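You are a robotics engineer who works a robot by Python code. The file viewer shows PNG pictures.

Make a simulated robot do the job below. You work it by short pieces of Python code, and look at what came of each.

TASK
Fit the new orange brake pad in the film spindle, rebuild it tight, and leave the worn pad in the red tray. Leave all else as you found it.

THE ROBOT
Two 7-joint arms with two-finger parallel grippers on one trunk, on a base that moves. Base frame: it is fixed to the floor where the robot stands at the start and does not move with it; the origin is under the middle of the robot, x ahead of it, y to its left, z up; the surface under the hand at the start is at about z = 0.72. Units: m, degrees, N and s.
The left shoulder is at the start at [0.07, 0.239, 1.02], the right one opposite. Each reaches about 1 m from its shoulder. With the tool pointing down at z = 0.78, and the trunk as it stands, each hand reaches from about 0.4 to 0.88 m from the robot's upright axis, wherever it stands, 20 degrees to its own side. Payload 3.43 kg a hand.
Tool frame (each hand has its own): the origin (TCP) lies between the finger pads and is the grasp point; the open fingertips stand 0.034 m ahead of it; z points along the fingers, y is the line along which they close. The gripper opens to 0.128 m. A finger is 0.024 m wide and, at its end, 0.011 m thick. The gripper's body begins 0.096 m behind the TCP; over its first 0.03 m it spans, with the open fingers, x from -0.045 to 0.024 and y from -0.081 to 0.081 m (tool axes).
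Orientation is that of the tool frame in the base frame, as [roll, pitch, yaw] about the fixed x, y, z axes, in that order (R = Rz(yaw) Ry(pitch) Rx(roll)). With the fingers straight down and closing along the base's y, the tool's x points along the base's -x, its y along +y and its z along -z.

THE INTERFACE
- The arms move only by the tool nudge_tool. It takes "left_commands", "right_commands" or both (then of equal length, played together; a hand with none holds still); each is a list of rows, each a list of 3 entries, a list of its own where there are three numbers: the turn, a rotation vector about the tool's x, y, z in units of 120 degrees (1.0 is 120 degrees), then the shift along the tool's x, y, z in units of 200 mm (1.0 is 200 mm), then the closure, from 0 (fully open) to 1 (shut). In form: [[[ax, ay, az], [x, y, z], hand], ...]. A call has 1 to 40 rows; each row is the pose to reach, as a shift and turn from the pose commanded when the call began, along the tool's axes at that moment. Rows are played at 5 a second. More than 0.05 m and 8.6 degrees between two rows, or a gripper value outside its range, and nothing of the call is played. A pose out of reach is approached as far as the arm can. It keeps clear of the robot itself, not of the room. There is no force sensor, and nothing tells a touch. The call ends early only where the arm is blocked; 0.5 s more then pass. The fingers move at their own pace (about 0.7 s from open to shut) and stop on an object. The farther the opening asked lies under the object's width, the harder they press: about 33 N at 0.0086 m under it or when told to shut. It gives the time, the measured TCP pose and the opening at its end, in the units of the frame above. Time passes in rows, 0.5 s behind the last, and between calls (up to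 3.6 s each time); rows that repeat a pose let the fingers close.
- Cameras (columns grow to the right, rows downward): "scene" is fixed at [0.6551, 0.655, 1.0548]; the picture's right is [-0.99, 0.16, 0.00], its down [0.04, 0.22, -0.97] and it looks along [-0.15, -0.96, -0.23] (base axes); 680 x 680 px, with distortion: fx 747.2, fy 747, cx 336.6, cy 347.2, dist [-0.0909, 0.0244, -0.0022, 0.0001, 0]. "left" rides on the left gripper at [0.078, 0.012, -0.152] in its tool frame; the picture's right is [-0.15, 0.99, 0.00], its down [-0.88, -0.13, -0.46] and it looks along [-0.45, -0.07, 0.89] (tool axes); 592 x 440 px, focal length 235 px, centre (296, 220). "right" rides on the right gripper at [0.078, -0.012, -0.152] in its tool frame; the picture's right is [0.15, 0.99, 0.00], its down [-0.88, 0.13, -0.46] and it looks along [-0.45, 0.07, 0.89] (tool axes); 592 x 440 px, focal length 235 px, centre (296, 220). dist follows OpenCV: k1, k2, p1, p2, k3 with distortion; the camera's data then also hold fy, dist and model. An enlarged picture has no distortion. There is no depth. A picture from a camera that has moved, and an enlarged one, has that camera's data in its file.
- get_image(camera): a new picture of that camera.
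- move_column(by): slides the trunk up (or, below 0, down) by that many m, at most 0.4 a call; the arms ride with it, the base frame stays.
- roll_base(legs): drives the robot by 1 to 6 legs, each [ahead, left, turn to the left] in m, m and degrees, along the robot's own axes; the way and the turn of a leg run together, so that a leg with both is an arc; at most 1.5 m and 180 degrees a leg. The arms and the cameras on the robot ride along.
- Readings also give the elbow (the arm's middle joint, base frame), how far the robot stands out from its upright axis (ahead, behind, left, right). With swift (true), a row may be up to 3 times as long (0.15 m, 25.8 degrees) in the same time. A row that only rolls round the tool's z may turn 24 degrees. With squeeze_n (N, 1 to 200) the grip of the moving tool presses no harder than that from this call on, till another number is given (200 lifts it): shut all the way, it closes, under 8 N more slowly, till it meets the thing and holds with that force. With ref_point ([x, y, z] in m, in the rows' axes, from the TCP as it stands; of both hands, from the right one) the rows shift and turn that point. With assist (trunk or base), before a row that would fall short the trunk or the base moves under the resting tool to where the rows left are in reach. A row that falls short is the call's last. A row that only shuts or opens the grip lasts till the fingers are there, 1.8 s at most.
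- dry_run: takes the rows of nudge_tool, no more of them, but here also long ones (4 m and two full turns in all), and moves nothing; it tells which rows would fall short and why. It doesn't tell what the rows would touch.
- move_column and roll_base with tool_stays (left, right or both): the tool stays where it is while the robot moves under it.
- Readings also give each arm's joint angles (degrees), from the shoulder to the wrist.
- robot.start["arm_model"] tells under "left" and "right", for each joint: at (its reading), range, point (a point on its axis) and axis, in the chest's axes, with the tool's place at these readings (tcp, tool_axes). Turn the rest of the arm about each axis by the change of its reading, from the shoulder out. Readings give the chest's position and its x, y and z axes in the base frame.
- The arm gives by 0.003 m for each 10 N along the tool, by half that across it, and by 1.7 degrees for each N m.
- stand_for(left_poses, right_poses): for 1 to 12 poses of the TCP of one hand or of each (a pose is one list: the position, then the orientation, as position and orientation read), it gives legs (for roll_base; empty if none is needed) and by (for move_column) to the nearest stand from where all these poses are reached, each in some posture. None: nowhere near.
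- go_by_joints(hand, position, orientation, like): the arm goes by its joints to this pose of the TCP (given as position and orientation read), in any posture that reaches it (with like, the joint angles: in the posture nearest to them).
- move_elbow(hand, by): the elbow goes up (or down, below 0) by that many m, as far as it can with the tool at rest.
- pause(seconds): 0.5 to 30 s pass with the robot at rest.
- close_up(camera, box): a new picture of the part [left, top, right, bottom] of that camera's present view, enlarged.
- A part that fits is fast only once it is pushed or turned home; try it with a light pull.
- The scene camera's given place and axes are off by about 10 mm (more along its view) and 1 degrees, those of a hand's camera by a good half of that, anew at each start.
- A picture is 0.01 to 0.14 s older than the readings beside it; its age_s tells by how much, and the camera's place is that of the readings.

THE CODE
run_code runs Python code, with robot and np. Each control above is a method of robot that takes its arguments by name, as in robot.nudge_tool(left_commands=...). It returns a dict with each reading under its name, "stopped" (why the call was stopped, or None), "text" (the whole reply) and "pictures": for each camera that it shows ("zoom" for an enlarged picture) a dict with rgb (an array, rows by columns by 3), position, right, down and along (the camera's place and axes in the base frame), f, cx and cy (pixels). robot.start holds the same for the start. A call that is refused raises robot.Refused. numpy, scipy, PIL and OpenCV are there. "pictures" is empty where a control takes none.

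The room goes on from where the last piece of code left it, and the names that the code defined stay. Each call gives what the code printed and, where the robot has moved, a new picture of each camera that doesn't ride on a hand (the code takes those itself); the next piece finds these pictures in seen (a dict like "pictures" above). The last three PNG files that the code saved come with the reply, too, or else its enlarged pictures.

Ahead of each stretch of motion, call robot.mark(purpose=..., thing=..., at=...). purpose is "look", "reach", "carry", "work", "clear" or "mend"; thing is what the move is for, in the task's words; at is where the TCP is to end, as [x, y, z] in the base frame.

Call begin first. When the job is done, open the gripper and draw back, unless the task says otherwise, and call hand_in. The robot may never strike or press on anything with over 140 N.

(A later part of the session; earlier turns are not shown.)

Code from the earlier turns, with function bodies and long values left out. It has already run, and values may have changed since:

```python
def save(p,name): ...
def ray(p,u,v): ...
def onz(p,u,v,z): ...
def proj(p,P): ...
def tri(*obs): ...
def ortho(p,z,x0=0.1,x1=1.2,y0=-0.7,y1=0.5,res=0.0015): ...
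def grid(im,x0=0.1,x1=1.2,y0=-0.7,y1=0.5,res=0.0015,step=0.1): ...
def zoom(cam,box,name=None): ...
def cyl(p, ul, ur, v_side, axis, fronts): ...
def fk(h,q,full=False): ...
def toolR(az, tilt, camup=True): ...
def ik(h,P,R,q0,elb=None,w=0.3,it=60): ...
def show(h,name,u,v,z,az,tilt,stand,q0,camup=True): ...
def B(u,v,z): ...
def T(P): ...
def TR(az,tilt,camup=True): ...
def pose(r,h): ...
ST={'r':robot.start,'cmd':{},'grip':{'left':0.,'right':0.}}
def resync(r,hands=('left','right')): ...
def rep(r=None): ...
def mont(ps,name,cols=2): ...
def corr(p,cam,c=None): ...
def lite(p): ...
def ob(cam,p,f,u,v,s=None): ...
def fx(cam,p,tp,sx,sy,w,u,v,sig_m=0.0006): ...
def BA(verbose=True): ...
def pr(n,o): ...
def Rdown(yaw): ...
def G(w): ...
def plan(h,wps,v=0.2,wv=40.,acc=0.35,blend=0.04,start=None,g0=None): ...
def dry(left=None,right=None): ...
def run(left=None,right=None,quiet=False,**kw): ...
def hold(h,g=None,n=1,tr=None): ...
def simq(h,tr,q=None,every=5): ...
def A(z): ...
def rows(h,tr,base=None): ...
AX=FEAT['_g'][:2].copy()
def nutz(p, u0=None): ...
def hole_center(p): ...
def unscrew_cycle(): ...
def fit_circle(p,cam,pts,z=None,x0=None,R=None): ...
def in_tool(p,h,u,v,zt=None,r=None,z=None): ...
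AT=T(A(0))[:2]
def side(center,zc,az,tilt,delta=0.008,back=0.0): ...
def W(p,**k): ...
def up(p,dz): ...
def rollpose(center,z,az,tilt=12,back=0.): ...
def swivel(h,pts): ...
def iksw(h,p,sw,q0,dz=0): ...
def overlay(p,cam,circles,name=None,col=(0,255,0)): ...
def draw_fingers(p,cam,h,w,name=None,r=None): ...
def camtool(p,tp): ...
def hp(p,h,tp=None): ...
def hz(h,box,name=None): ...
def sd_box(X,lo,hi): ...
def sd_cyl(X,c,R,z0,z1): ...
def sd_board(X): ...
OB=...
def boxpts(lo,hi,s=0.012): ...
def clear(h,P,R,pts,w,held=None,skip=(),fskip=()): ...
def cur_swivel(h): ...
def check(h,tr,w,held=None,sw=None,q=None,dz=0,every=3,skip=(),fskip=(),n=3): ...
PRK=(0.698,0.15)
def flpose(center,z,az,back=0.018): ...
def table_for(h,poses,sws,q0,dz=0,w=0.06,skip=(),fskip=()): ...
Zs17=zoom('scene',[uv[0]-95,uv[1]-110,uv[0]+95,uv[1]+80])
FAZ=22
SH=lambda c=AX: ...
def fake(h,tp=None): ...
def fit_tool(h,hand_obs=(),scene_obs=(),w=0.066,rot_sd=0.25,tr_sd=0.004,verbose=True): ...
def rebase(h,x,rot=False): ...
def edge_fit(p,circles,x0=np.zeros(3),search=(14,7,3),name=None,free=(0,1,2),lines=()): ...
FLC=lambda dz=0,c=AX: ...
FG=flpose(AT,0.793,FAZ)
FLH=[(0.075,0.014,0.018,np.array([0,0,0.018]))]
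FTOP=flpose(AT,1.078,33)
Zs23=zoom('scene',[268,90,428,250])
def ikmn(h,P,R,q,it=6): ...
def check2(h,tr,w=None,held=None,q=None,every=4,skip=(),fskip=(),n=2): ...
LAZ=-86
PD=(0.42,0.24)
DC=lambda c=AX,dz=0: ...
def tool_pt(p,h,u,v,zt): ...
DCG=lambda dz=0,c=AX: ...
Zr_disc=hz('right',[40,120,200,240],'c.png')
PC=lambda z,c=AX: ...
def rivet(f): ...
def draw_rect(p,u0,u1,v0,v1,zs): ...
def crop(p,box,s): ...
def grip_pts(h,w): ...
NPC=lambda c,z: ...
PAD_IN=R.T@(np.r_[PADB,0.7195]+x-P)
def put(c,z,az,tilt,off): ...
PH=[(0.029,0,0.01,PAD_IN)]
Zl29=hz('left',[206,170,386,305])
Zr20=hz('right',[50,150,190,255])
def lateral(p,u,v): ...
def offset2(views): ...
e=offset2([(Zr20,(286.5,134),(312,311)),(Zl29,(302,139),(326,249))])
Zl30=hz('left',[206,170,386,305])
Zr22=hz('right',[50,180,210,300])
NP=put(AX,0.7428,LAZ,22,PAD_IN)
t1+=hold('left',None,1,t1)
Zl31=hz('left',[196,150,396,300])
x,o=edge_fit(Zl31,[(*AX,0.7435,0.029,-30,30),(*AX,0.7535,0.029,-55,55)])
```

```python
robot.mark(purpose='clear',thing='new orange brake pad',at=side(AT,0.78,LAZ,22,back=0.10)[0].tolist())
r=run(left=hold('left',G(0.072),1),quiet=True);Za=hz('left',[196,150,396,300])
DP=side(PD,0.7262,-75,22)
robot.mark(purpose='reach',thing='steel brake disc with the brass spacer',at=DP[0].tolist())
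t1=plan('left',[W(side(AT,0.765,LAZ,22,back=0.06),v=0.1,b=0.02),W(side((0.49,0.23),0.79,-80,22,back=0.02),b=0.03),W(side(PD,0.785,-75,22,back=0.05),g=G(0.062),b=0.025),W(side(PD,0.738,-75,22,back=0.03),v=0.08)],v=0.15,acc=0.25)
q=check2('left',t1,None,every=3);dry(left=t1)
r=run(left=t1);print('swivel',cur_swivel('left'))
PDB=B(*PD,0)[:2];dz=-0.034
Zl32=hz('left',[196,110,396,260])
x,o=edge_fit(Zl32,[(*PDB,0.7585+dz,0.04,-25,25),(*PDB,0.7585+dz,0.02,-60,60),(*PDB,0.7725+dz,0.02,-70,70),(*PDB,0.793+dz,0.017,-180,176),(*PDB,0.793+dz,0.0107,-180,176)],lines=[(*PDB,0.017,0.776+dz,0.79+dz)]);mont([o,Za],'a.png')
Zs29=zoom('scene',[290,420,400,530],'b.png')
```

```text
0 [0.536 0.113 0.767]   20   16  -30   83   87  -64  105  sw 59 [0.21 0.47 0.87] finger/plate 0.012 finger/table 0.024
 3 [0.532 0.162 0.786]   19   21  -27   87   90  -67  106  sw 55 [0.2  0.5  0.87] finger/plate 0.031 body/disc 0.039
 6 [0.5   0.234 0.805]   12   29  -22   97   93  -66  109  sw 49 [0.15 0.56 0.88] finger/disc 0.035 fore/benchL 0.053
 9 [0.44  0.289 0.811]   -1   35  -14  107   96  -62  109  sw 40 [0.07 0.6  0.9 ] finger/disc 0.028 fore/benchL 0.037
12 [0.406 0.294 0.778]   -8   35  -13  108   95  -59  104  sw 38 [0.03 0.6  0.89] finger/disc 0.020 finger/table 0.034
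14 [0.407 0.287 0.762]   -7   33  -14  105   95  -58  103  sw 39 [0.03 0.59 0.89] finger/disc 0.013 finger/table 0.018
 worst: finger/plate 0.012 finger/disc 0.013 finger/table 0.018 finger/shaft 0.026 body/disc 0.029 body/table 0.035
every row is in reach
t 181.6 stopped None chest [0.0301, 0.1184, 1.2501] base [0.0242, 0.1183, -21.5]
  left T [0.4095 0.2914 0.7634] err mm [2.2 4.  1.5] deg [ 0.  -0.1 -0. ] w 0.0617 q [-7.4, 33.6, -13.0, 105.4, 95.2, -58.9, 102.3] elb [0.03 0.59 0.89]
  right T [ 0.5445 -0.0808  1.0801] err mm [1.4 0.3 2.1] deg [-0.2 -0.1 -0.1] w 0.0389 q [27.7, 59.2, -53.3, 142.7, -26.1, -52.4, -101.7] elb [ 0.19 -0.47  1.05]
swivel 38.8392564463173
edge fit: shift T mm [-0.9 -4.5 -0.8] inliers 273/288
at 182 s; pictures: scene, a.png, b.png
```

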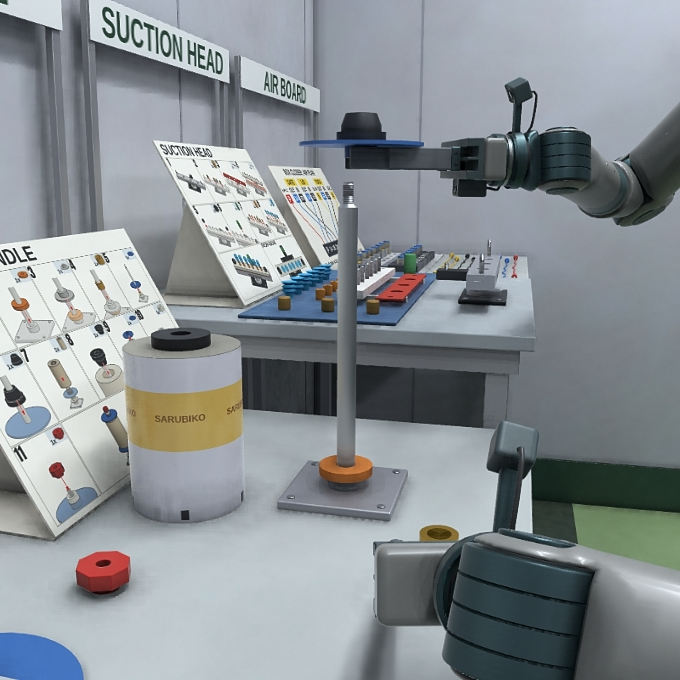

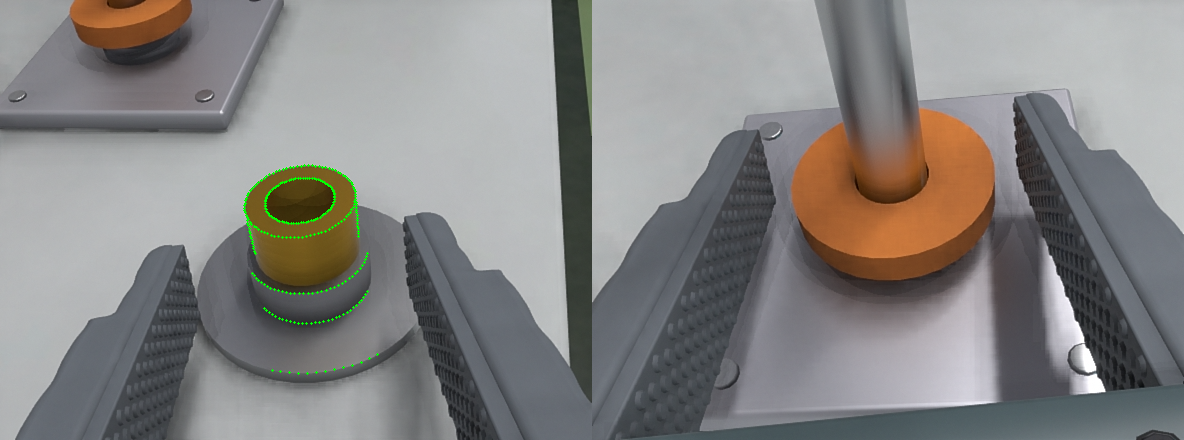

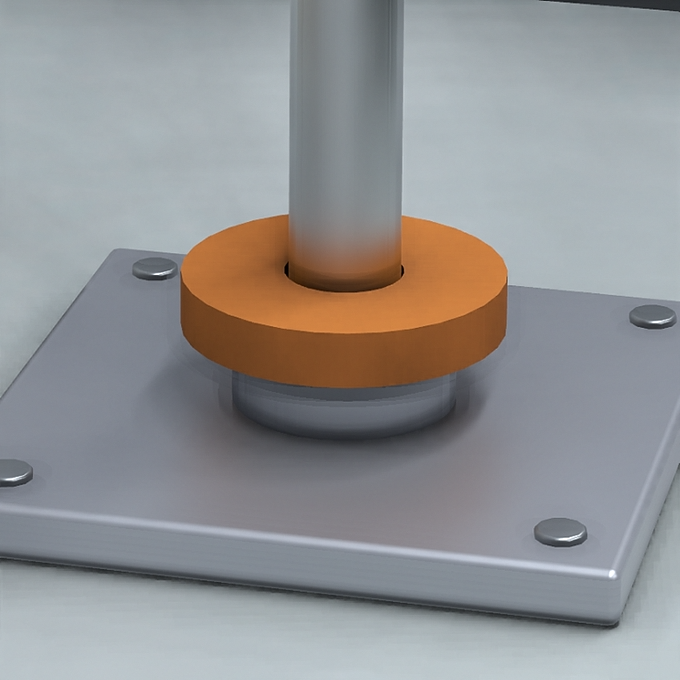

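```python
rebase('left',np.r_[-x,0,0,0])
DP=side(PD,0.7270,-75,22,delta=0.009)
t1=plan('left',[W(DP,g=G(0.054))],v=0.05,acc=0.15)
r=run(left=t1)
DCP=lambda c,dz:dict(circles=[(*c,0.7585+dz,0.02,-60,60),(*c,0.7725+dz,0.02,-70,70),(*c,0.793+dz,0.017,-180,176),(*c,0.793+dz,0.0107,-180,176)],lines=[(*c,0.017,0.776+dz,0.79+dz)])
Zl33=hz('left',[196,110,396,260]);x,o=edge_fit(Zl33,**DCP(PDB,-0.034))
if np.linalg.norm(x)<0.0035:
    rebase('left',np.r_[-x*[1,1,0.5],0,0,0])
    t1=[(DP[0],DP[1],G(0.049))];t1+=hold('left',1.0,1,t1)
    r=run(left=t1)
    Zl34=hz('left',[196,110,396,260]);x,o2=edge_fit(Zl34,**DCP(PDB,-0.034));mont([o,o2],'a.png')
    P,R=ST['cmd']['left'];DISC_IN=R.T@(np.r_[PDB,0.7195]+x-P);print(DISC_IN)
```

```text
t 183.7 stopped None chest [0.0301, 0.1183, 1.2501] base [0.0242, 0.1183, -21.5]
  left T [0.4154 0.2564 0.7508] err mm [ 0.1 -1.  -0.1] deg [ 0.2  0.1 -0.1] w 0.055 q [-5.4, 30.5, -16.4, 104.3, 91.3, -57.3, 103.9] elb [0.04 0.57 0.88]
  right T [ 0.5446 -0.081   1.08  ] err mm [1.5 0.1 2. ] deg [-0.2 -0.1 -0.1] w 0.0389 q [27.7, 59.2, -53.3, 142.7, -26.1, -52.4, -101.7] elb [ 0.19 -0.47  1.05]
edge fit: shift T mm [-0.2  0.3  0.1] inliers 266/275
t 184.7 stopped None chest [0.0301, 0.1184, 1.2502] base [0.0242, 0.1183, -21.5]
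  left T [0.4169 0.2584 0.7516] err mm [1.5 1.  0.7] deg [0.2 0.1 0. ] w 0.0394 q [-5.5, 30.6, -16.4, 104.4, 91.3, -57.3, 104.1] elb [0.04 0.57 0.88]
  right T [ 0.5445 -0.0809  1.0801] err mm [1.4 0.2 2.1] deg [-0.1 -0.  -0.1] w 0.0389 q [27.7, 59.2, -53.3, 142.7, -26.1, -52.4, -101.7] elb [ 0.19 -0.47  1.05]
edge fit: shift T mm [0.3 0.1 0. ] inliers 271/275
[-0.0223 -0.0003  0.0285]
at 185 s; pictures: scene, a.png
```

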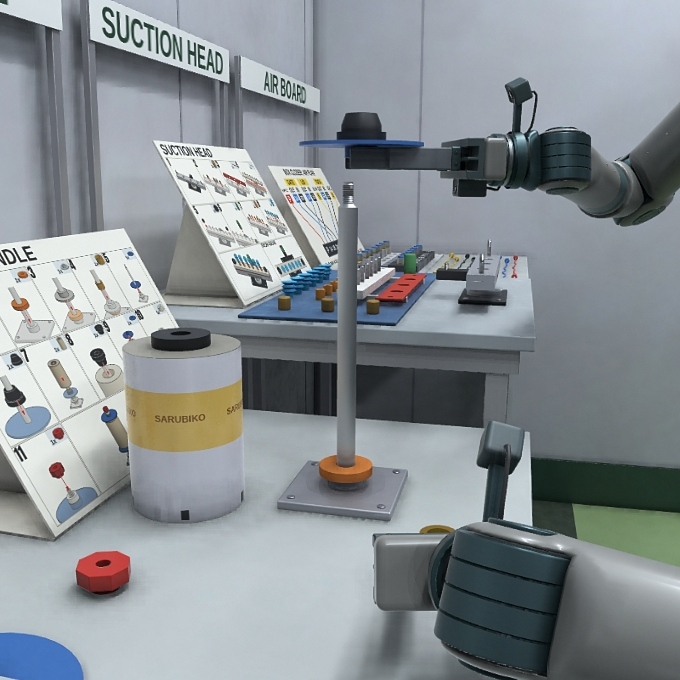

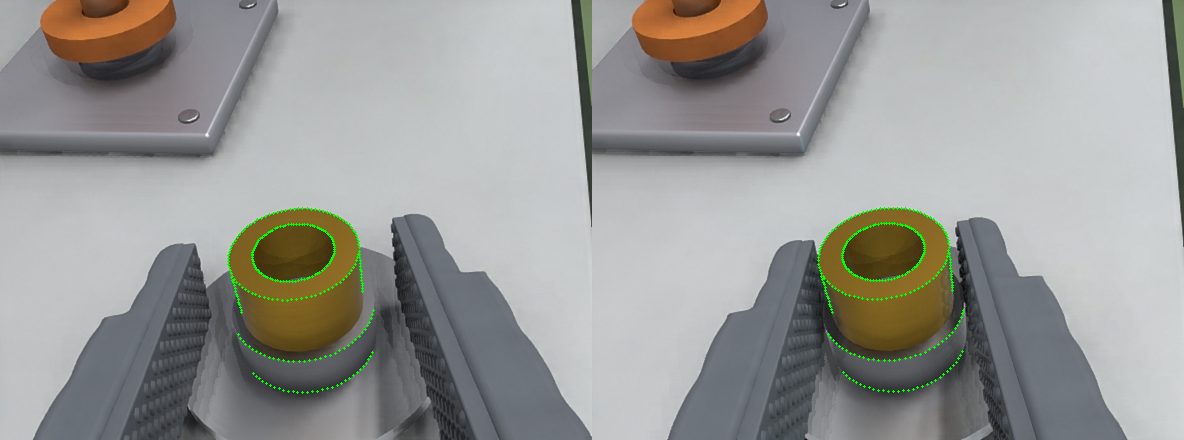

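```python
OB.pop('disc')
DH=[(0.04,0,0.005,DISC_IN)]
DTOP=put(AX,1.068,LAZ,22,DISC_IN)
robot.mark(purpose='carry',thing='steel brake disc with the brass spacer onto the shaft',at=put(AX,0.7535,LAZ,22,DISC_IN)[0].tolist())
t1=plan('left',[W(up(DP,0.10),v=0.14,b=0.05),W(put(B(0.47,0.185,0),1.08,-80,22,DISC_IN),b=0.05),W(up(DTOP,0.008),b=0.007,v=0.1),W(DTOP,v=0.05)],v=0.18,acc=0.2)
q=check2('left',t1,0.04,DH,every=0);dry(left=t1)
r=run(left=t1);print('swivel',cur_swivel('left'))
Zl35=hz('left',[196,150,396,300]);x,o=edge_fit(Zl35,**DCP(AX,1.068-0.7535))
Zr23=hz('right',[40,120,200,240])
mont([o,Zl35,Zr23,Zr_disc],'a.png')
```

```text
worst: held/table 0.004 finger/table 0.011 held/shaft 0.023 finger/shaft 0.024 body/table 0.028 upper/itemsL 0.047
every row is in reach
t 190.3 stopped None chest [0.0309, 0.116, 1.2503] base [0.0242, 0.1183, -21.5]
  left T [0.536  0.1066 1.0992] err mm [-0.1 -0.6 -0.1] deg [-0.   0.   0.1] w 0.0394 q [41.9, 21.3, -29.0, 114.4, 85.4, -73.6, 154.4] elb [0.33 0.51 0.97]
  right T [ 0.5439 -0.0821  1.0797] err mm [ 0.8 -0.9  1.7] deg [-0.1 -0.  -0. ] w 0.0389 q [27.5, 59.3, -53.3, 142.9, -26.3, -52.5, -101.7] elb [ 0.19 -0.47  1.05]
swivel 55.645809218470625
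edge fit: shift T mm [ 0.  -0.3 -0.2] inliers 268/275
at 190 s; pictures: scene, a.png
```

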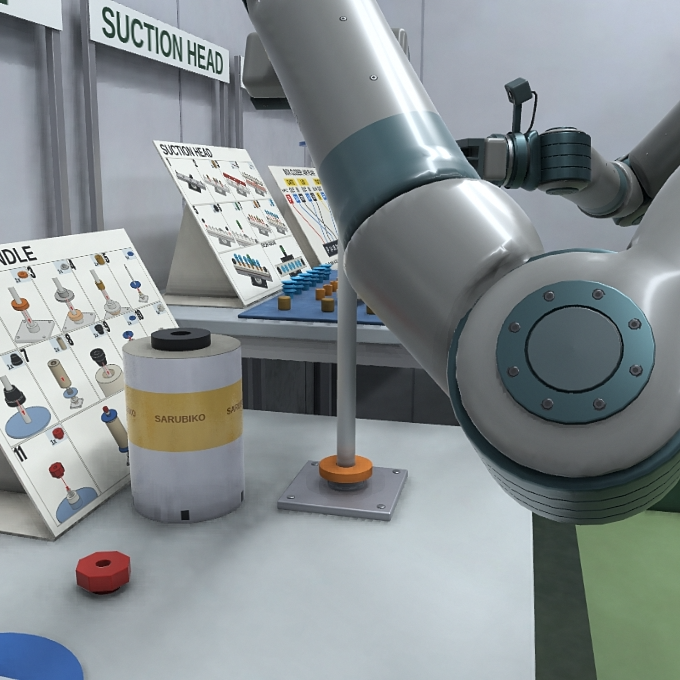

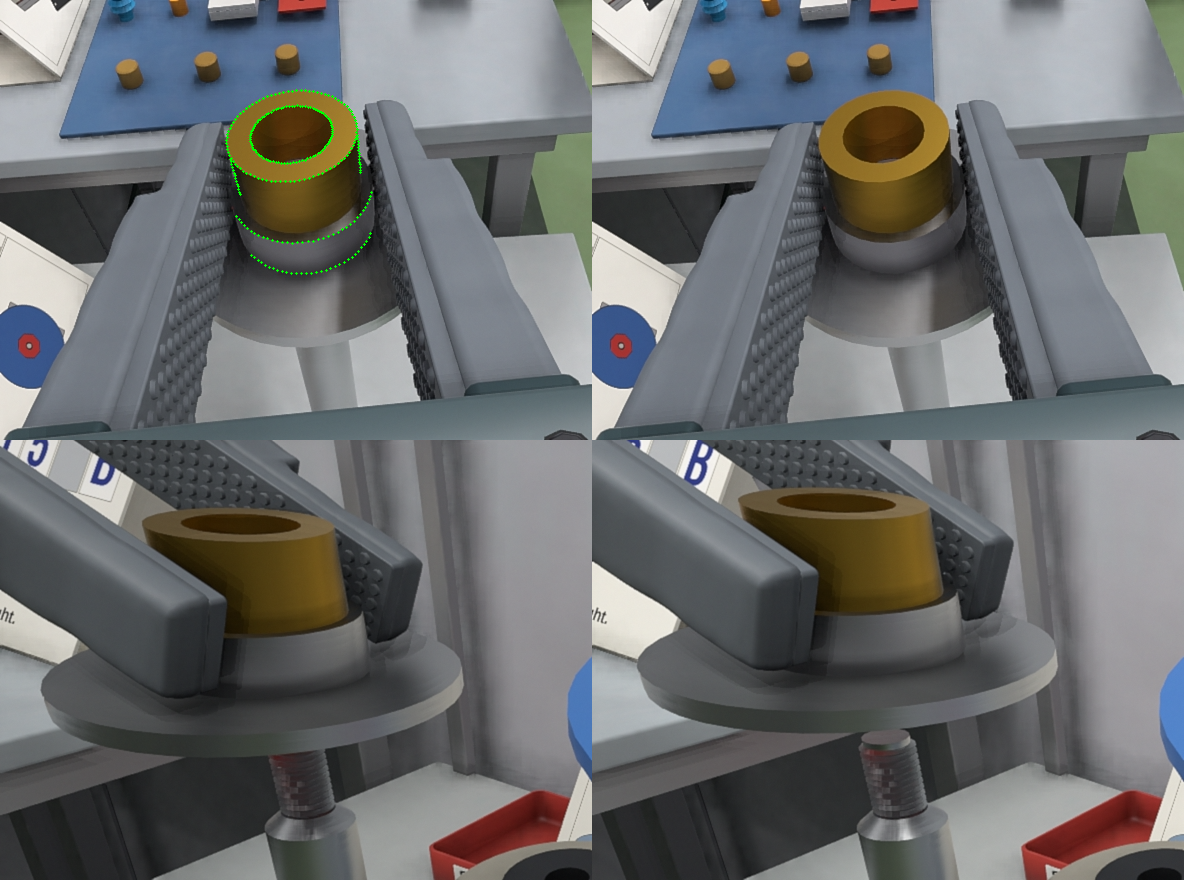

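```python
e=offset2([(Zr23,(240.5,84),(311,386)),(Zl35,(291.5,134),(324.5,350))])
print('reference');offset2([(Zr_disc,(244,62),(311,386)),(Zl35,(291.5,134),(334,405))]);
```

```text
part 4.0 shaft 3.0 mm; z 1.1049 1.0261 n [-0.84  0.55]
  part -0.1 shaft 2.0 mm; z 1.1071 0.9946 n [0.99 0.15]
part minus shaft, T mm [-2.  -1.2  0. ]
reference
  part 2.5 shaft 3.0 mm; z 1.1098 1.0261 n [-0.84  0.55]
  part -0.1 shaft 2.4 mm; z 1.1071 0.9465 n [0.99 0.15]
part minus shaft, T mm [-2.  -3.9  0. ]
at 190 s; pictures: none, as the robot has not moved
```

```python
rebase('left',np.r_[B(-0.0019,-0.0011,0),0,0,0])
t1=plan('left',[W(put(AX,1.055,LAZ,22,DISC_IN),b=0.004),W(put(AX,0.975,LAZ,22,DISC_IN))],v=0.035,acc=0.12)
r=run(left=t1)
Zl36=hz('left',[196,110,396,260]);x,o=edge_fit(Zl36,**DCG(0.975-0.7535))
Zr24=hz('right',[50,170,210,290]);mont([o,Zr24],'a.png')
```

```text
t 193.6 stopped None chest [0.0307, 0.1163, 1.25] base [0.0242, 0.1183, -21.5]
  left T [0.5367 0.1087 1.0072] err mm [0.7 1.5 0.9] deg [-0.  0.  0.] w 0.0394 q [33.2, 21.5, -30.1, 110.0, 84.0, -70.1, 142.5] elb [0.29 0.51 0.93]
  right T [ 0.544  -0.082   1.0797] err mm [ 0.9 -0.9  1.7] deg [-0.2 -0.1 -0.2] w 0.0389 q [27.6, 59.3, -53.3, 142.9, -26.2, -52.5, -101.7] elb [ 0.19 -0.47  1.05]
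edge fit: shift T mm [-0.  -0.1 -0.1] inliers 139/151
at 194 s; pictures: scene, a.png
```

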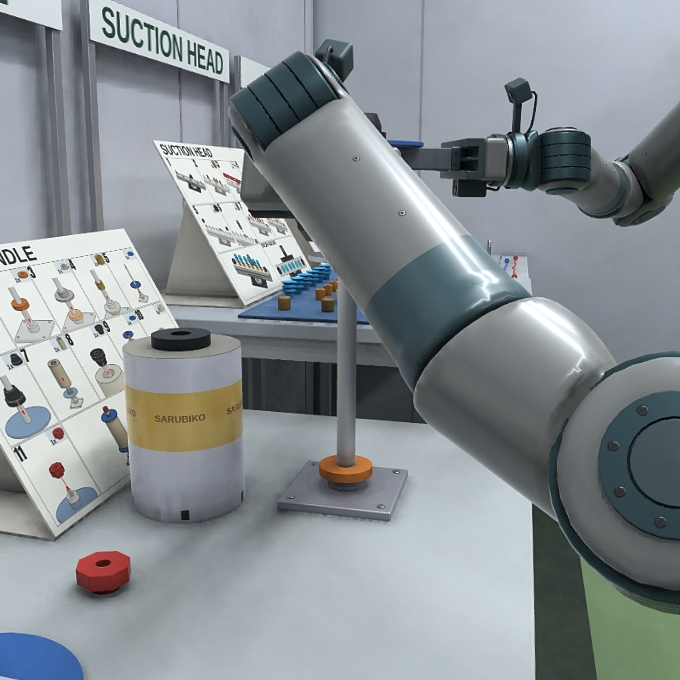

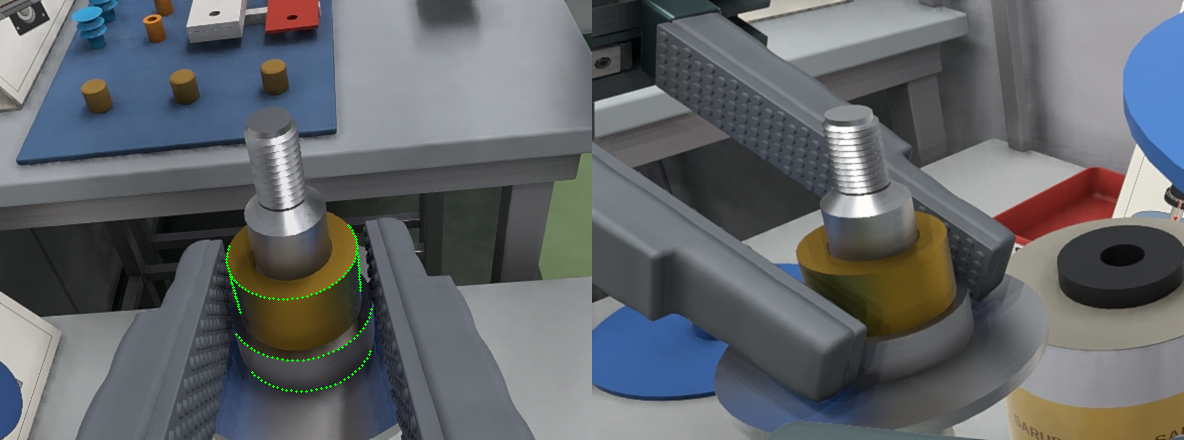

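```python
DN=put(AX,0.7525,LAZ,22,DISC_IN)
t1=plan('left',[W(up(DN,0.015),v=0.08,b=0.004),W(DN,v=0.025)],v=0.15,acc=0.15);t1+=hold('left',None,1,t1)
r=run(left=t1)
Zl37=hz('left',[196,110,396,260]);x,o=edge_fit(Zl37,**DCG(0))
if not r['stopped']:
    LW=side(AT,0.785,LAZ,22,back=0.115)
    robot.mark(purpose='clear',thing='steel brake disc with the brass spacer',at=LW[0].tolist())
    t1=hold('left',G(0.060),1)+plan('left',[W(side(AT,0.768,LAZ,22,back=0.04),v=0.08,b=0.02),W(LW,g=G(0.064))],v=0.14,acc=0.25,g0=G(0.060))
    check2('left',t1,None,every=0);r=run(left=t1)
Zl38=hz('left',[216,60,396,195])
x,o2=edge_fit(Zl38,DC(),lines=[(*AX,0.01,0.80,0.83),(*AX,0.017,0.776,0.79)]);mont([o,o2],'a.png')
```

```text
t 197.6 stopped None chest [0.0302, 0.1165, 1.25] base [0.0242, 0.1183, -21.5]
  left T [0.5372 0.1089 0.7856] err mm [1.1 1.7 1.8] deg [ 0.3 -0.1  0.3] w 0.0394 q [20.8, 17.5, -32.4, 86.7, 86.8, -62.2, 109.2] elb [0.21 0.48 0.87]
  right T [ 0.5437 -0.0819  1.0799] err mm [ 0.6 -0.8  1.9] deg [-0.  -0.  -0.1] w 0.0389 q [27.6, 59.3, -53.3, 142.8, -26.2, -52.5, -101.7] elb [ 0.19 -0.47  1.05]
edge fit: shift T mm [ 0.  -0.8 -1.9] inliers 138/151
 worst: finger/shaft 0.020 finger/plate 0.028 body/roll 0.036 finger/table 0.040 fore/benchL 0.051 finger/roll 0.054
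t 200.6 stopped None chest [0.0299, 0.1178, 1.2502] base [0.0242, 0.1183, -21.5]
  left T [0.5285 0.224  0.8089] err mm [0.2 1.1 0. ] deg [ 0.3 -0.1  0.3] w 0.0646 q [18.2, 28.0, -25.6, 90.7, 95.9, -68.3, 106.0] elb [0.19 0.55 0.89]
  right T [ 0.5438 -0.0816  1.0799] err mm [ 0.7 -0.4  1.9] deg [-0.2 -0.1 -0.1] w 0.0389 q [27.7, 59.2, -53.3, 142.8, -26.2, -52.5, -101.7] elb [ 0.19 -0.47  1.05]
edge fit: shift T mm [ 0.6 -1.7  2.1] inliers 236/250
at 201 s; pictures: scene, a.png
```

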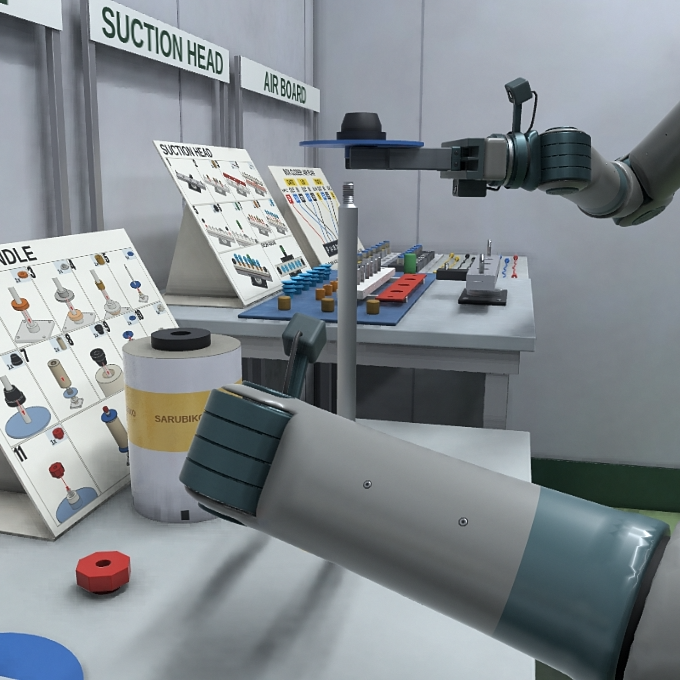

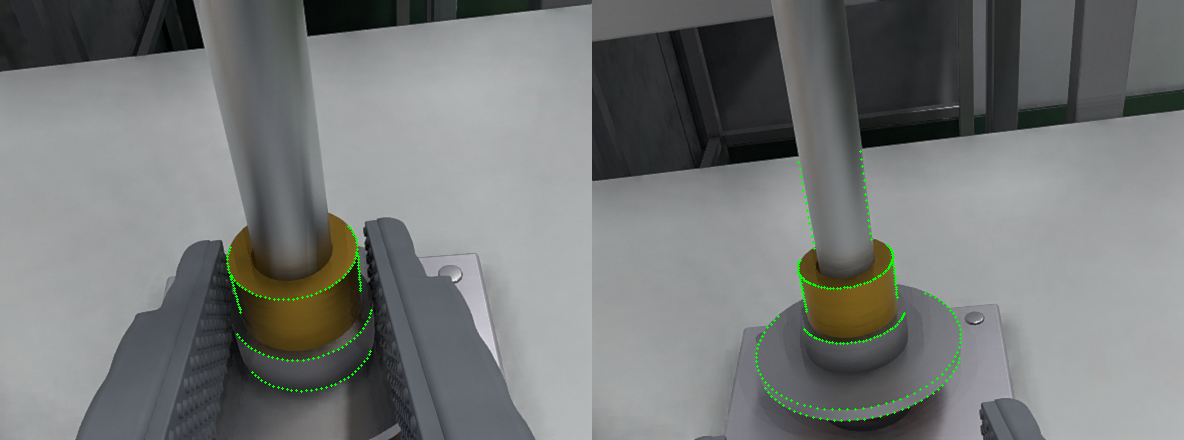

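```python
OB.pop('rflange')
robot.mark(purpose='carry',thing='lower blue flange with the lower cone onto the shaft',at=FG[0].tolist())
t2=plan('right',[W(FTOP,v=0.12)],v=0.15,acc=0.15);dry(right=t2)
r=run(right=t2);print('swivel',cur_swivel('right'))
Zs30=zoom('scene',[268,90,428,250])
dz=1.078-0.793+0.0012
FS=dict(circles=[(*AX,0.807+dz,0.075,-80,80),(*AX,0.811+dz,0.075,-80,80),(*AX,0.793+dz,0.02,-80,-30)],lines=[(*AX,0.03,0.812+dz,0.822+dz),(*AX,0.075,0.8075+dz,0.8105+dz)])
x,o=edge_fit(corr(Zs30,'scene'),**FS);x0,o0=edge_fit(corr(Zs23,'scene'),**FS);mont([o,o0],'b.png')
Zr25=hz('right',[240,220,350,302]);Zr26=hz('right',[170,40,430,240])
mont([overlay(Zr25,'fix',[(*AX,z,0.01) for z in(1.0285,1.0,0.97,0.94)]),Zr26],'a.png')
```

```text
every row is in reach
t 203.4 stopped None chest [0.0304, 0.1183, 1.2502] base [0.0242, 0.1183, -21.5]
  left T [0.5284 0.2237 0.809 ] err mm [0.1 0.8 0.1] deg [ 0.3 -0.1  0.3] w 0.0646 q [18.2, 28.0, -25.7, 90.8, 95.9, -68.2, 106.1] elb [0.19 0.55 0.9 ]
  right T [0.5228 0.0814 1.0781] err mm [0.3 1.9 0.1] deg [-0.2  0.3 -0.2] w 0.0389 q [36.4, 39.9, -64.1, 141.7, -20.8, -56.4, -115.5] elb [ 0.27 -0.36  0.98]
swivel 27.092980478535683
edge fit: shift T mm [-1.4  4.2  0.6] inliers 116/151
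edge fit: shift T mm [-1.3  0.7 -0. ] inliers 136/151
at 203 s; pictures: scene, b.png, a.png
```

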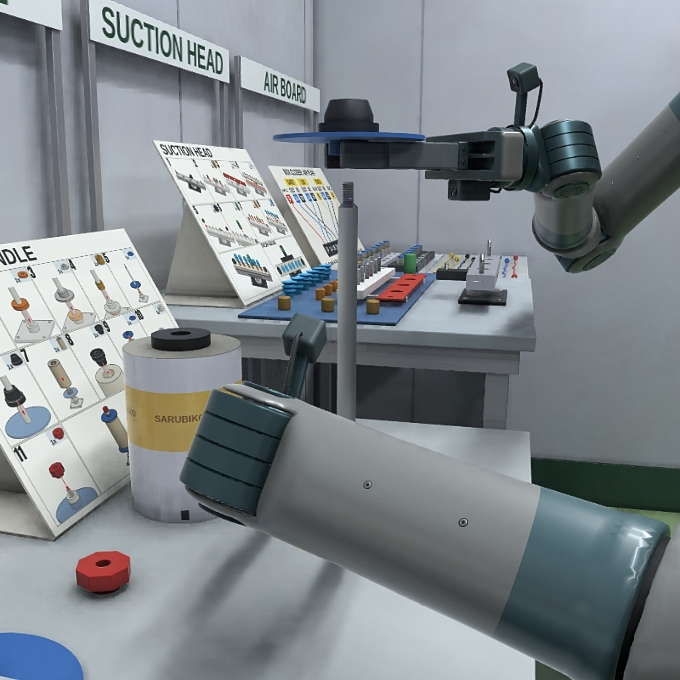

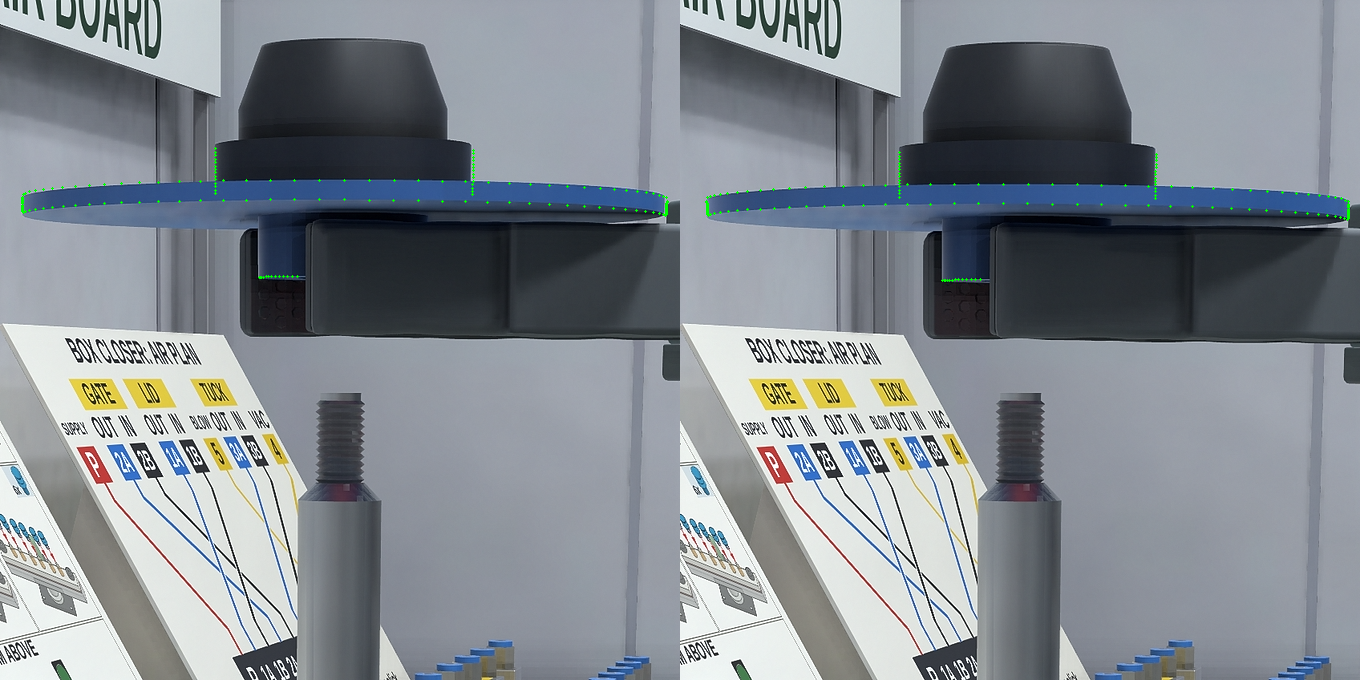

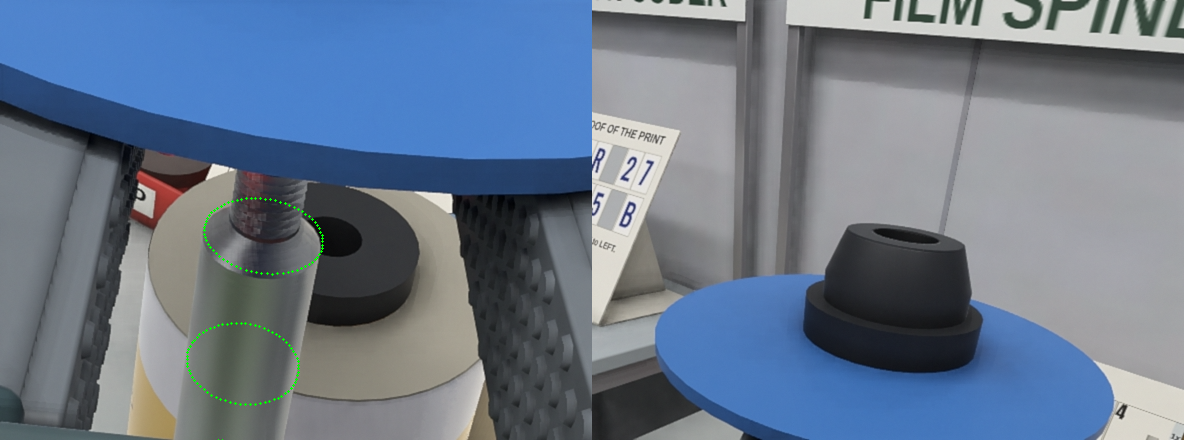

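```python
t1=plan('right',[W(flpose(AT,0.965,28.5))],v=0.04,wv=20,acc=0.12)
r=run(right=t1);print('swivel',cur_swivel('right'))
Zr27=hz('right',[170,40,430,240]);x,o=edge_fit(Zr27,FLC(0.965-0.793+0.0012),name='a.png')
Zs31=zoom('scene',[268,170,428,330],'b.png')
FN=flpose(AT,0.7915,FAZ)
t2=plan('right',[W(flpose(AT,0.93,27),v=0.075,b=0.015),W(up(FN,0.015),v=0.075,b=0.004),W(FN,v=0.025)],v=0.15,acc=0.15)
check2('right',t2,0.04,FLH,every=4,fskip=('shaft',));dry(right=t2)
```

```text
t 207.0 stopped None chest [0.0302, 0.1183, 1.2502] base [0.0242, 0.1183, -21.5]
  left T [0.5284 0.2237 0.8089] err mm [0.1 0.8 0. ] deg [ 0.3 -0.1  0.3] w 0.0646 q [18.2, 27.9, -25.7, 90.7, 95.9, -68.2, 106.0] elb [0.19 0.55 0.89]
  right T [0.5214 0.0838 0.9667] err mm [-0.5  3.1  1.7] deg [-0.   0.2 -0.2] w 0.0389 q [21.6, 36.5, -63.7, 129.9, -41.7, -47.4, -107.8] elb [ 0.2  -0.35  0.92]
swivel 34.1164683869997
edge fit: shift T mm [-0.1  0.1  0.1] inliers 73/92
 0 [0.522 0.081 0.962]   21   37  -63  129  -43  -46 -106  sw 34 [ 0.2  -0.35  0.92] fore/benchR 0.060 upper/benchR 0.081
 4 [0.522 0.081 0.912]   16   34  -62  122  -52  -43 -101  sw 38 [ 0.17 -0.33  0.9 ] held/roll 0.044 fore/benchR 0.048
 8 [0.521 0.082 0.855]   11   31  -60  113  -64  -40  -92  sw 43 [ 0.14 -0.31  0.88] held/roll 0.037 fore/benchR 0.052
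12 [0.521 0.082 0.804]    8   28  -60  105  -76  -39  -82  sw 47 [ 0.13 -0.29  0.87] fore/table 0.036 wrist/table 0.036
15 [0.521 0.082 0.792]    8   27  -60  102  -78  -39  -79  sw 47 [ 0.13 -0.29  0.86] wrist/table 0.024 fore/table 0.024
 worst: wrist/table 0.024 fore/table 0.024 body/table 0.025 held/roll 0.037 body/plate 0.038 fore/benchR 0.047
every row is in reach
at 207 s; pictures: scene, a.png, b.png
```

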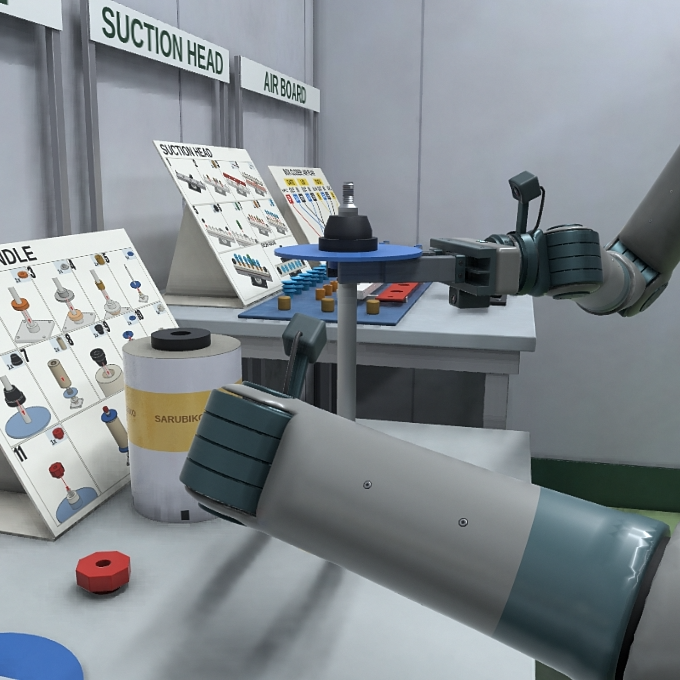

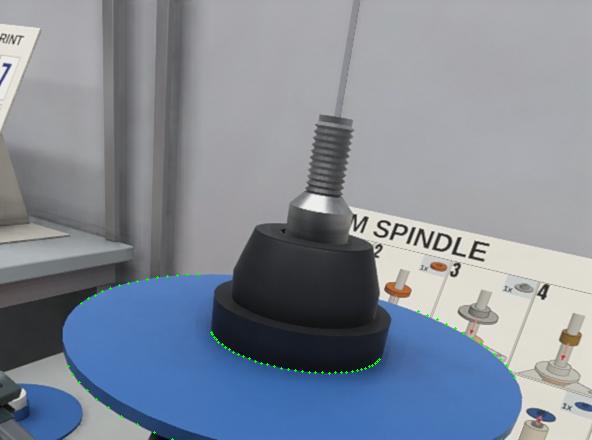

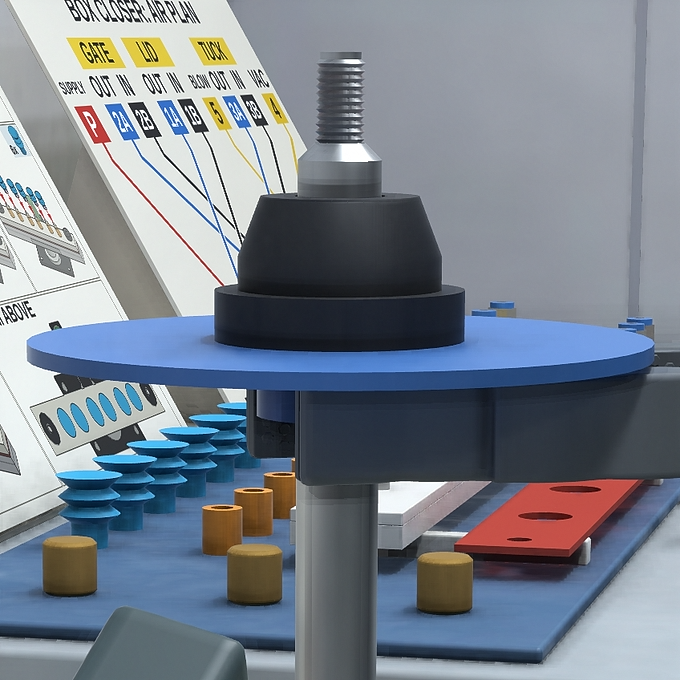

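```python
FN=flpose(AT,0.7902,FAZ)
t2=plan('right',[W(flpose(AT,0.93,27),v=0.075,b=0.015),W(up(FN,0.015),v=0.075,b=0.004),W(FN,v=0.025)],v=0.15,acc=0.15);t2+=hold('right',None,1,t2)
r=run(right=t2);print('swivel',cur_swivel('right'))
Zl39=hz('left',[196,50,416,215])
x,o=edge_fit(Zl39,[(*AX,0.807,0.075,-70,70),(*AX,0.811,0.075,-130,130),(*AX,0.811,0.03,-70,70)],x0=B(0.0006,-0.0017,0.0021))
Zr28=hz('right',[170,40,430,240]);mont([o,Zr28],'a.png')
```

```text
t 210.5 stopped None chest [0.0304, 0.1183, 1.2502] base [0.0242, 0.1183, -21.5]
  left T [0.5284 0.224  0.809 ] err mm [0.1 1.  0.1] deg [ 0.3 -0.1  0.2] w 0.0646 q [18.3, 27.9, -25.7, 90.7, 95.9, -68.2, 106.0] elb [0.19 0.55 0.89]
  right T [0.5209 0.0833 0.7919] err mm [-0.   0.8  1.7] deg [0.1 0.2 0.1] w 0.0389 q [8.0, 27.3, -60.0, 103.3, -77.8, -38.5, -79.4] elb [ 0.13 -0.29  0.86]
swivel 46.91510466063541
edge fit: shift T mm [-0.2 -0.6  2.5] inliers 134/138
at 211 s; pictures: scene, a.png
```

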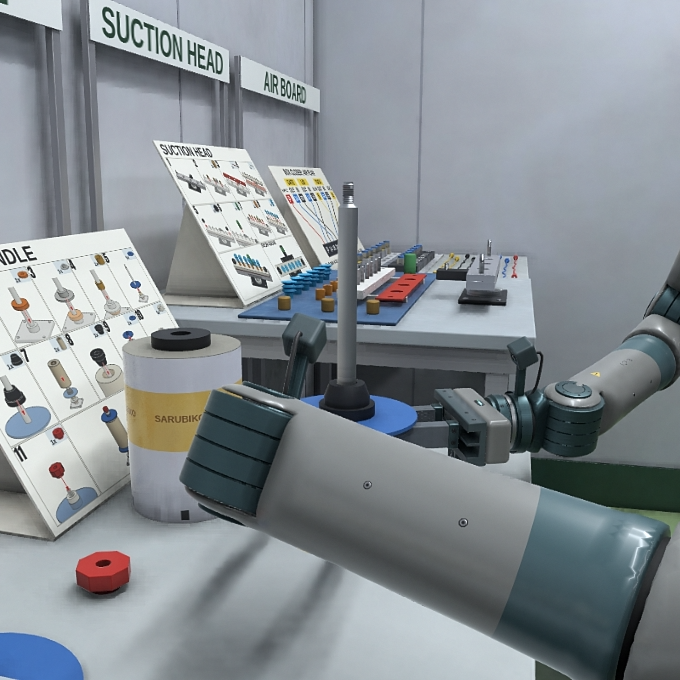

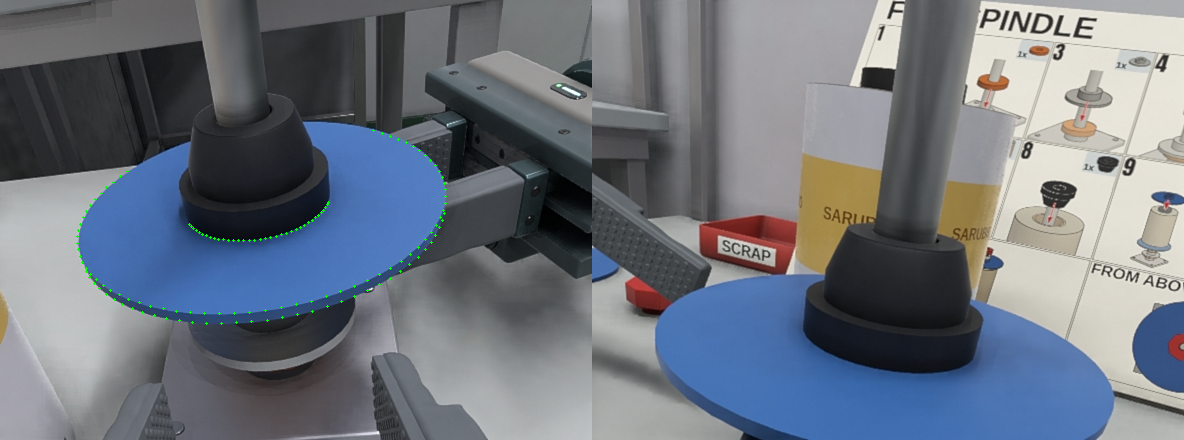

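```python
OB['lflange']=lambda X:sd_cyl(X,AT,0.075,0.807,0.811);OB['lcone']=lambda X:sd_cyl(X,AT,0.03,0.811,0.848)
OB['lhand']=lambda X:np.minimum(sd_box(X,[0.48,0.19,0.78],[0.58,0.33,0.87]),sd_box(X,[0.43,0.30,0.78],[0.61,0.5,0.97]))
PRKB=B(*PRK,0)[:2]
x,o=edge_fit(corr(Zs17,'scene'),[(*PRKB,0.7240,0.06,-80,80),(*PRKB,0.894,0.06,-80,80)],lines=[(*PRKB,0.06,0.73,0.80),(*PRKB,0.06,0.865,0.89)]);print(T(np.r_[PRKB,0]+x))
RP=rollpose((0.697,0.128),0.945,88)
wps=[W(flpose(AT,0.7902,FAZ,back=0.135),v=0.1,b=0.015),W(flpose(AT,0.91,FAZ+2,back=0.135),g=G(0.07),b=0.05),W(rollpose((0.47,-0.06),0.99,45,6),g=G(0.08),b=0.06),W(rollpose((0.66,-0.03),1.01,70),g=0.0,b=0.06),W(RP,v=0.15)]
t1=plan('right',wps,v=0.2,g0=G(0.060));print(len(t1))
q=check2('right',t1,None,every=2);dry(right=t1)
```

```text
edge fit: shift T mm [-0.7  0.7 -1.9] inliers 114/138
[ 0.6973  0.1507 -0.0019]
24
 0 [0.515 0.08  0.79 ]    7   28  -60  103  -79  -39  -78  sw 47 [ 0.12 -0.29  0.86] finger/lflange 0.004 finger/lcone 0.009
 2 [0.48  0.066 0.79 ]    4   30  -61  107  -82  -41  -77  sw 46 [ 0.1  -0.31  0.87] finger/lflange 0.004 finger/lcone 0.014
 4 [0.443 0.051 0.79 ]    0   33  -61  110  -85  -43  -76  sw 46 [ 0.07 -0.33  0.88] finger/lflange 0.005 body/table 0.024
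 6 [0.413 0.038 0.81 ]   -3   36  -62  116  -85  -44  -78  sw 45 [ 0.05 -0.35  0.89] finger/lflange 0.031 body/table 0.043
 8 [0.416 0.032 0.887]   -1   41  -60  129  -70  -44  -93  sw 39 [ 0.07 -0.37  0.91] finger/lflange 0.071 finger/lcone 0.080
10 [ 0.44  -0.009  0.947]    8   55  -58  137  -53  -36  -94  sw 11 [ 0.11 -0.45  0.99] body/benchR 0.081 wrist/benchR 0.087
12 [ 0.489 -0.05   0.987]   20   67  -55  132  -41  -14  -85  sw -0 [ 0.14 -0.5   1.08] fore/itemsR2 0.064 wrist/itemsR2 0.078
14 [ 0.565 -0.045  1.   ]   42   64  -66  117  -34    5  -84  sw  2 [ 0.21 -0.48  1.1 ] finger/shaft 0.060 fore/itemsR2 0.065
16 [ 0.639 -0.026  1.004]   54   55  -70   99  -34   25  -82  sw  6 [ 0.29 -0.44  1.1 ] finger/shaft 0.061 fore/itemsR2 0.078
18 [0.673 0.024 0.988]   58   44  -71   85  -34   37  -84  sw 10 [ 0.34 -0.39  1.09] finger/shaft 0.060 fore/itemsR2 0.075
20 [0.685 0.077 0.966]   59   35  -72   75  -34   44  -88  sw 13 [ 0.37 -0.33  1.07] finger/roll 0.047 finger/shaft 0.054
22 [0.696 0.122 0.948]   60   27  -72   65  -34   50  -91  sw 16 [ 0.4  -0.28  1.06] finger/roll 0.027 finger/shaft 0.062
23 [0.697 0.128 0.945]   60   26  -72   63  -34   51  -92  sw 16 [ 0.4  -0.27  1.06] finger/roll 0.025 finger/shaft 0.064
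 worst: finger/lflange 0.004 finger/lcone 0.009 finger/shaft 0.020 wrist/table 0.023 body/table 0.024 finger/roll 0.025
every row is in reach
at 211 s; pictures: scene
```

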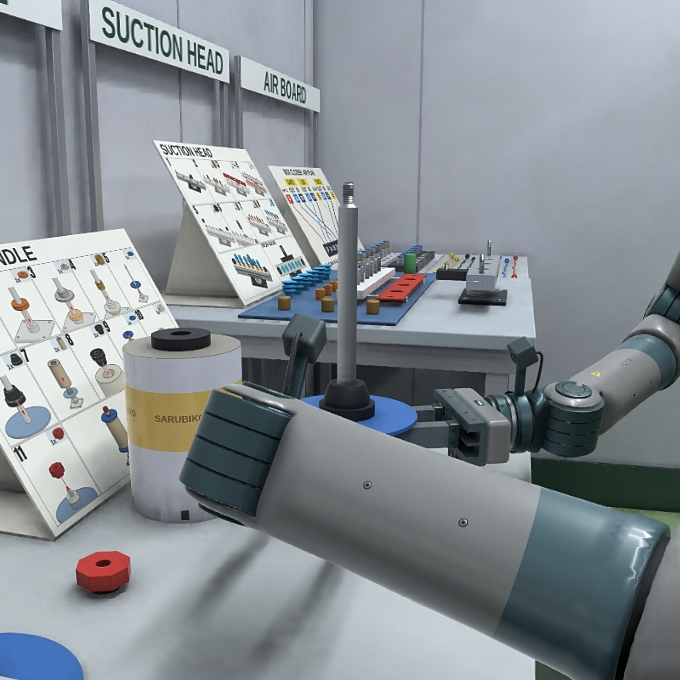

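```python
robot.mark(purpose='clear',thing='lower blue flange',at=flpose(AT,0.7902,FAZ,back=0.135)[0].tolist())
r=run(right=hold('right',G(0.060),1),quiet=True)
Zs32=zoom('scene',[290,350,420,480],'b.png')
robot.mark(purpose='reach',thing='film roll with the upper cone',at=rollpose(PRK,0.8365,88)[0].tolist())
r=run(right=t1);print('swivel',cur_swivel('right'))
Zr29=hz('right',[176,120,416,300])
RC=lambda c,zt:dict(circles=[(*c,zt,0.06,-50,50),(*c,zt,0.06,120,240),(*c,zt+0.012,0.03,-180,176),(*c,zt,0.03,-70,70),(*c,zt+0.012,0.0107,-180,176)])
x,o=edge_fit(Zr29,**RC(PRKB,0.8895));mont([o,Zr29],'a.png')
```

```text
t 216.4 stopped None chest [0.0326, 0.1181, 1.2502] base [0.0242, 0.1183, -21.5]
  left T [0.5291 0.2238 0.8089] err mm [0.8 0.9 0. ] deg [ 0.3 -0.1  0.3] w 0.0646 q [18.2, 27.9, -25.7, 90.8, 95.8, -68.2, 106.0] elb [0.19 0.55 0.89]
  right T [0.695  0.1294 0.9462] err mm [-2.   1.4  1.2] deg [0.  0.  0.1] w 0.1264 q [59.6, 27.0, -71.6, 65.8, -35.0, 50.2, -90.5] elb [ 0.4  -0.28  1.06]
swivel 16.424878509813993
edge fit: shift T mm [ 0.7  0.7 -1.9] inliers 229/273
at 216 s; pictures: scene, b.png, a.png
```

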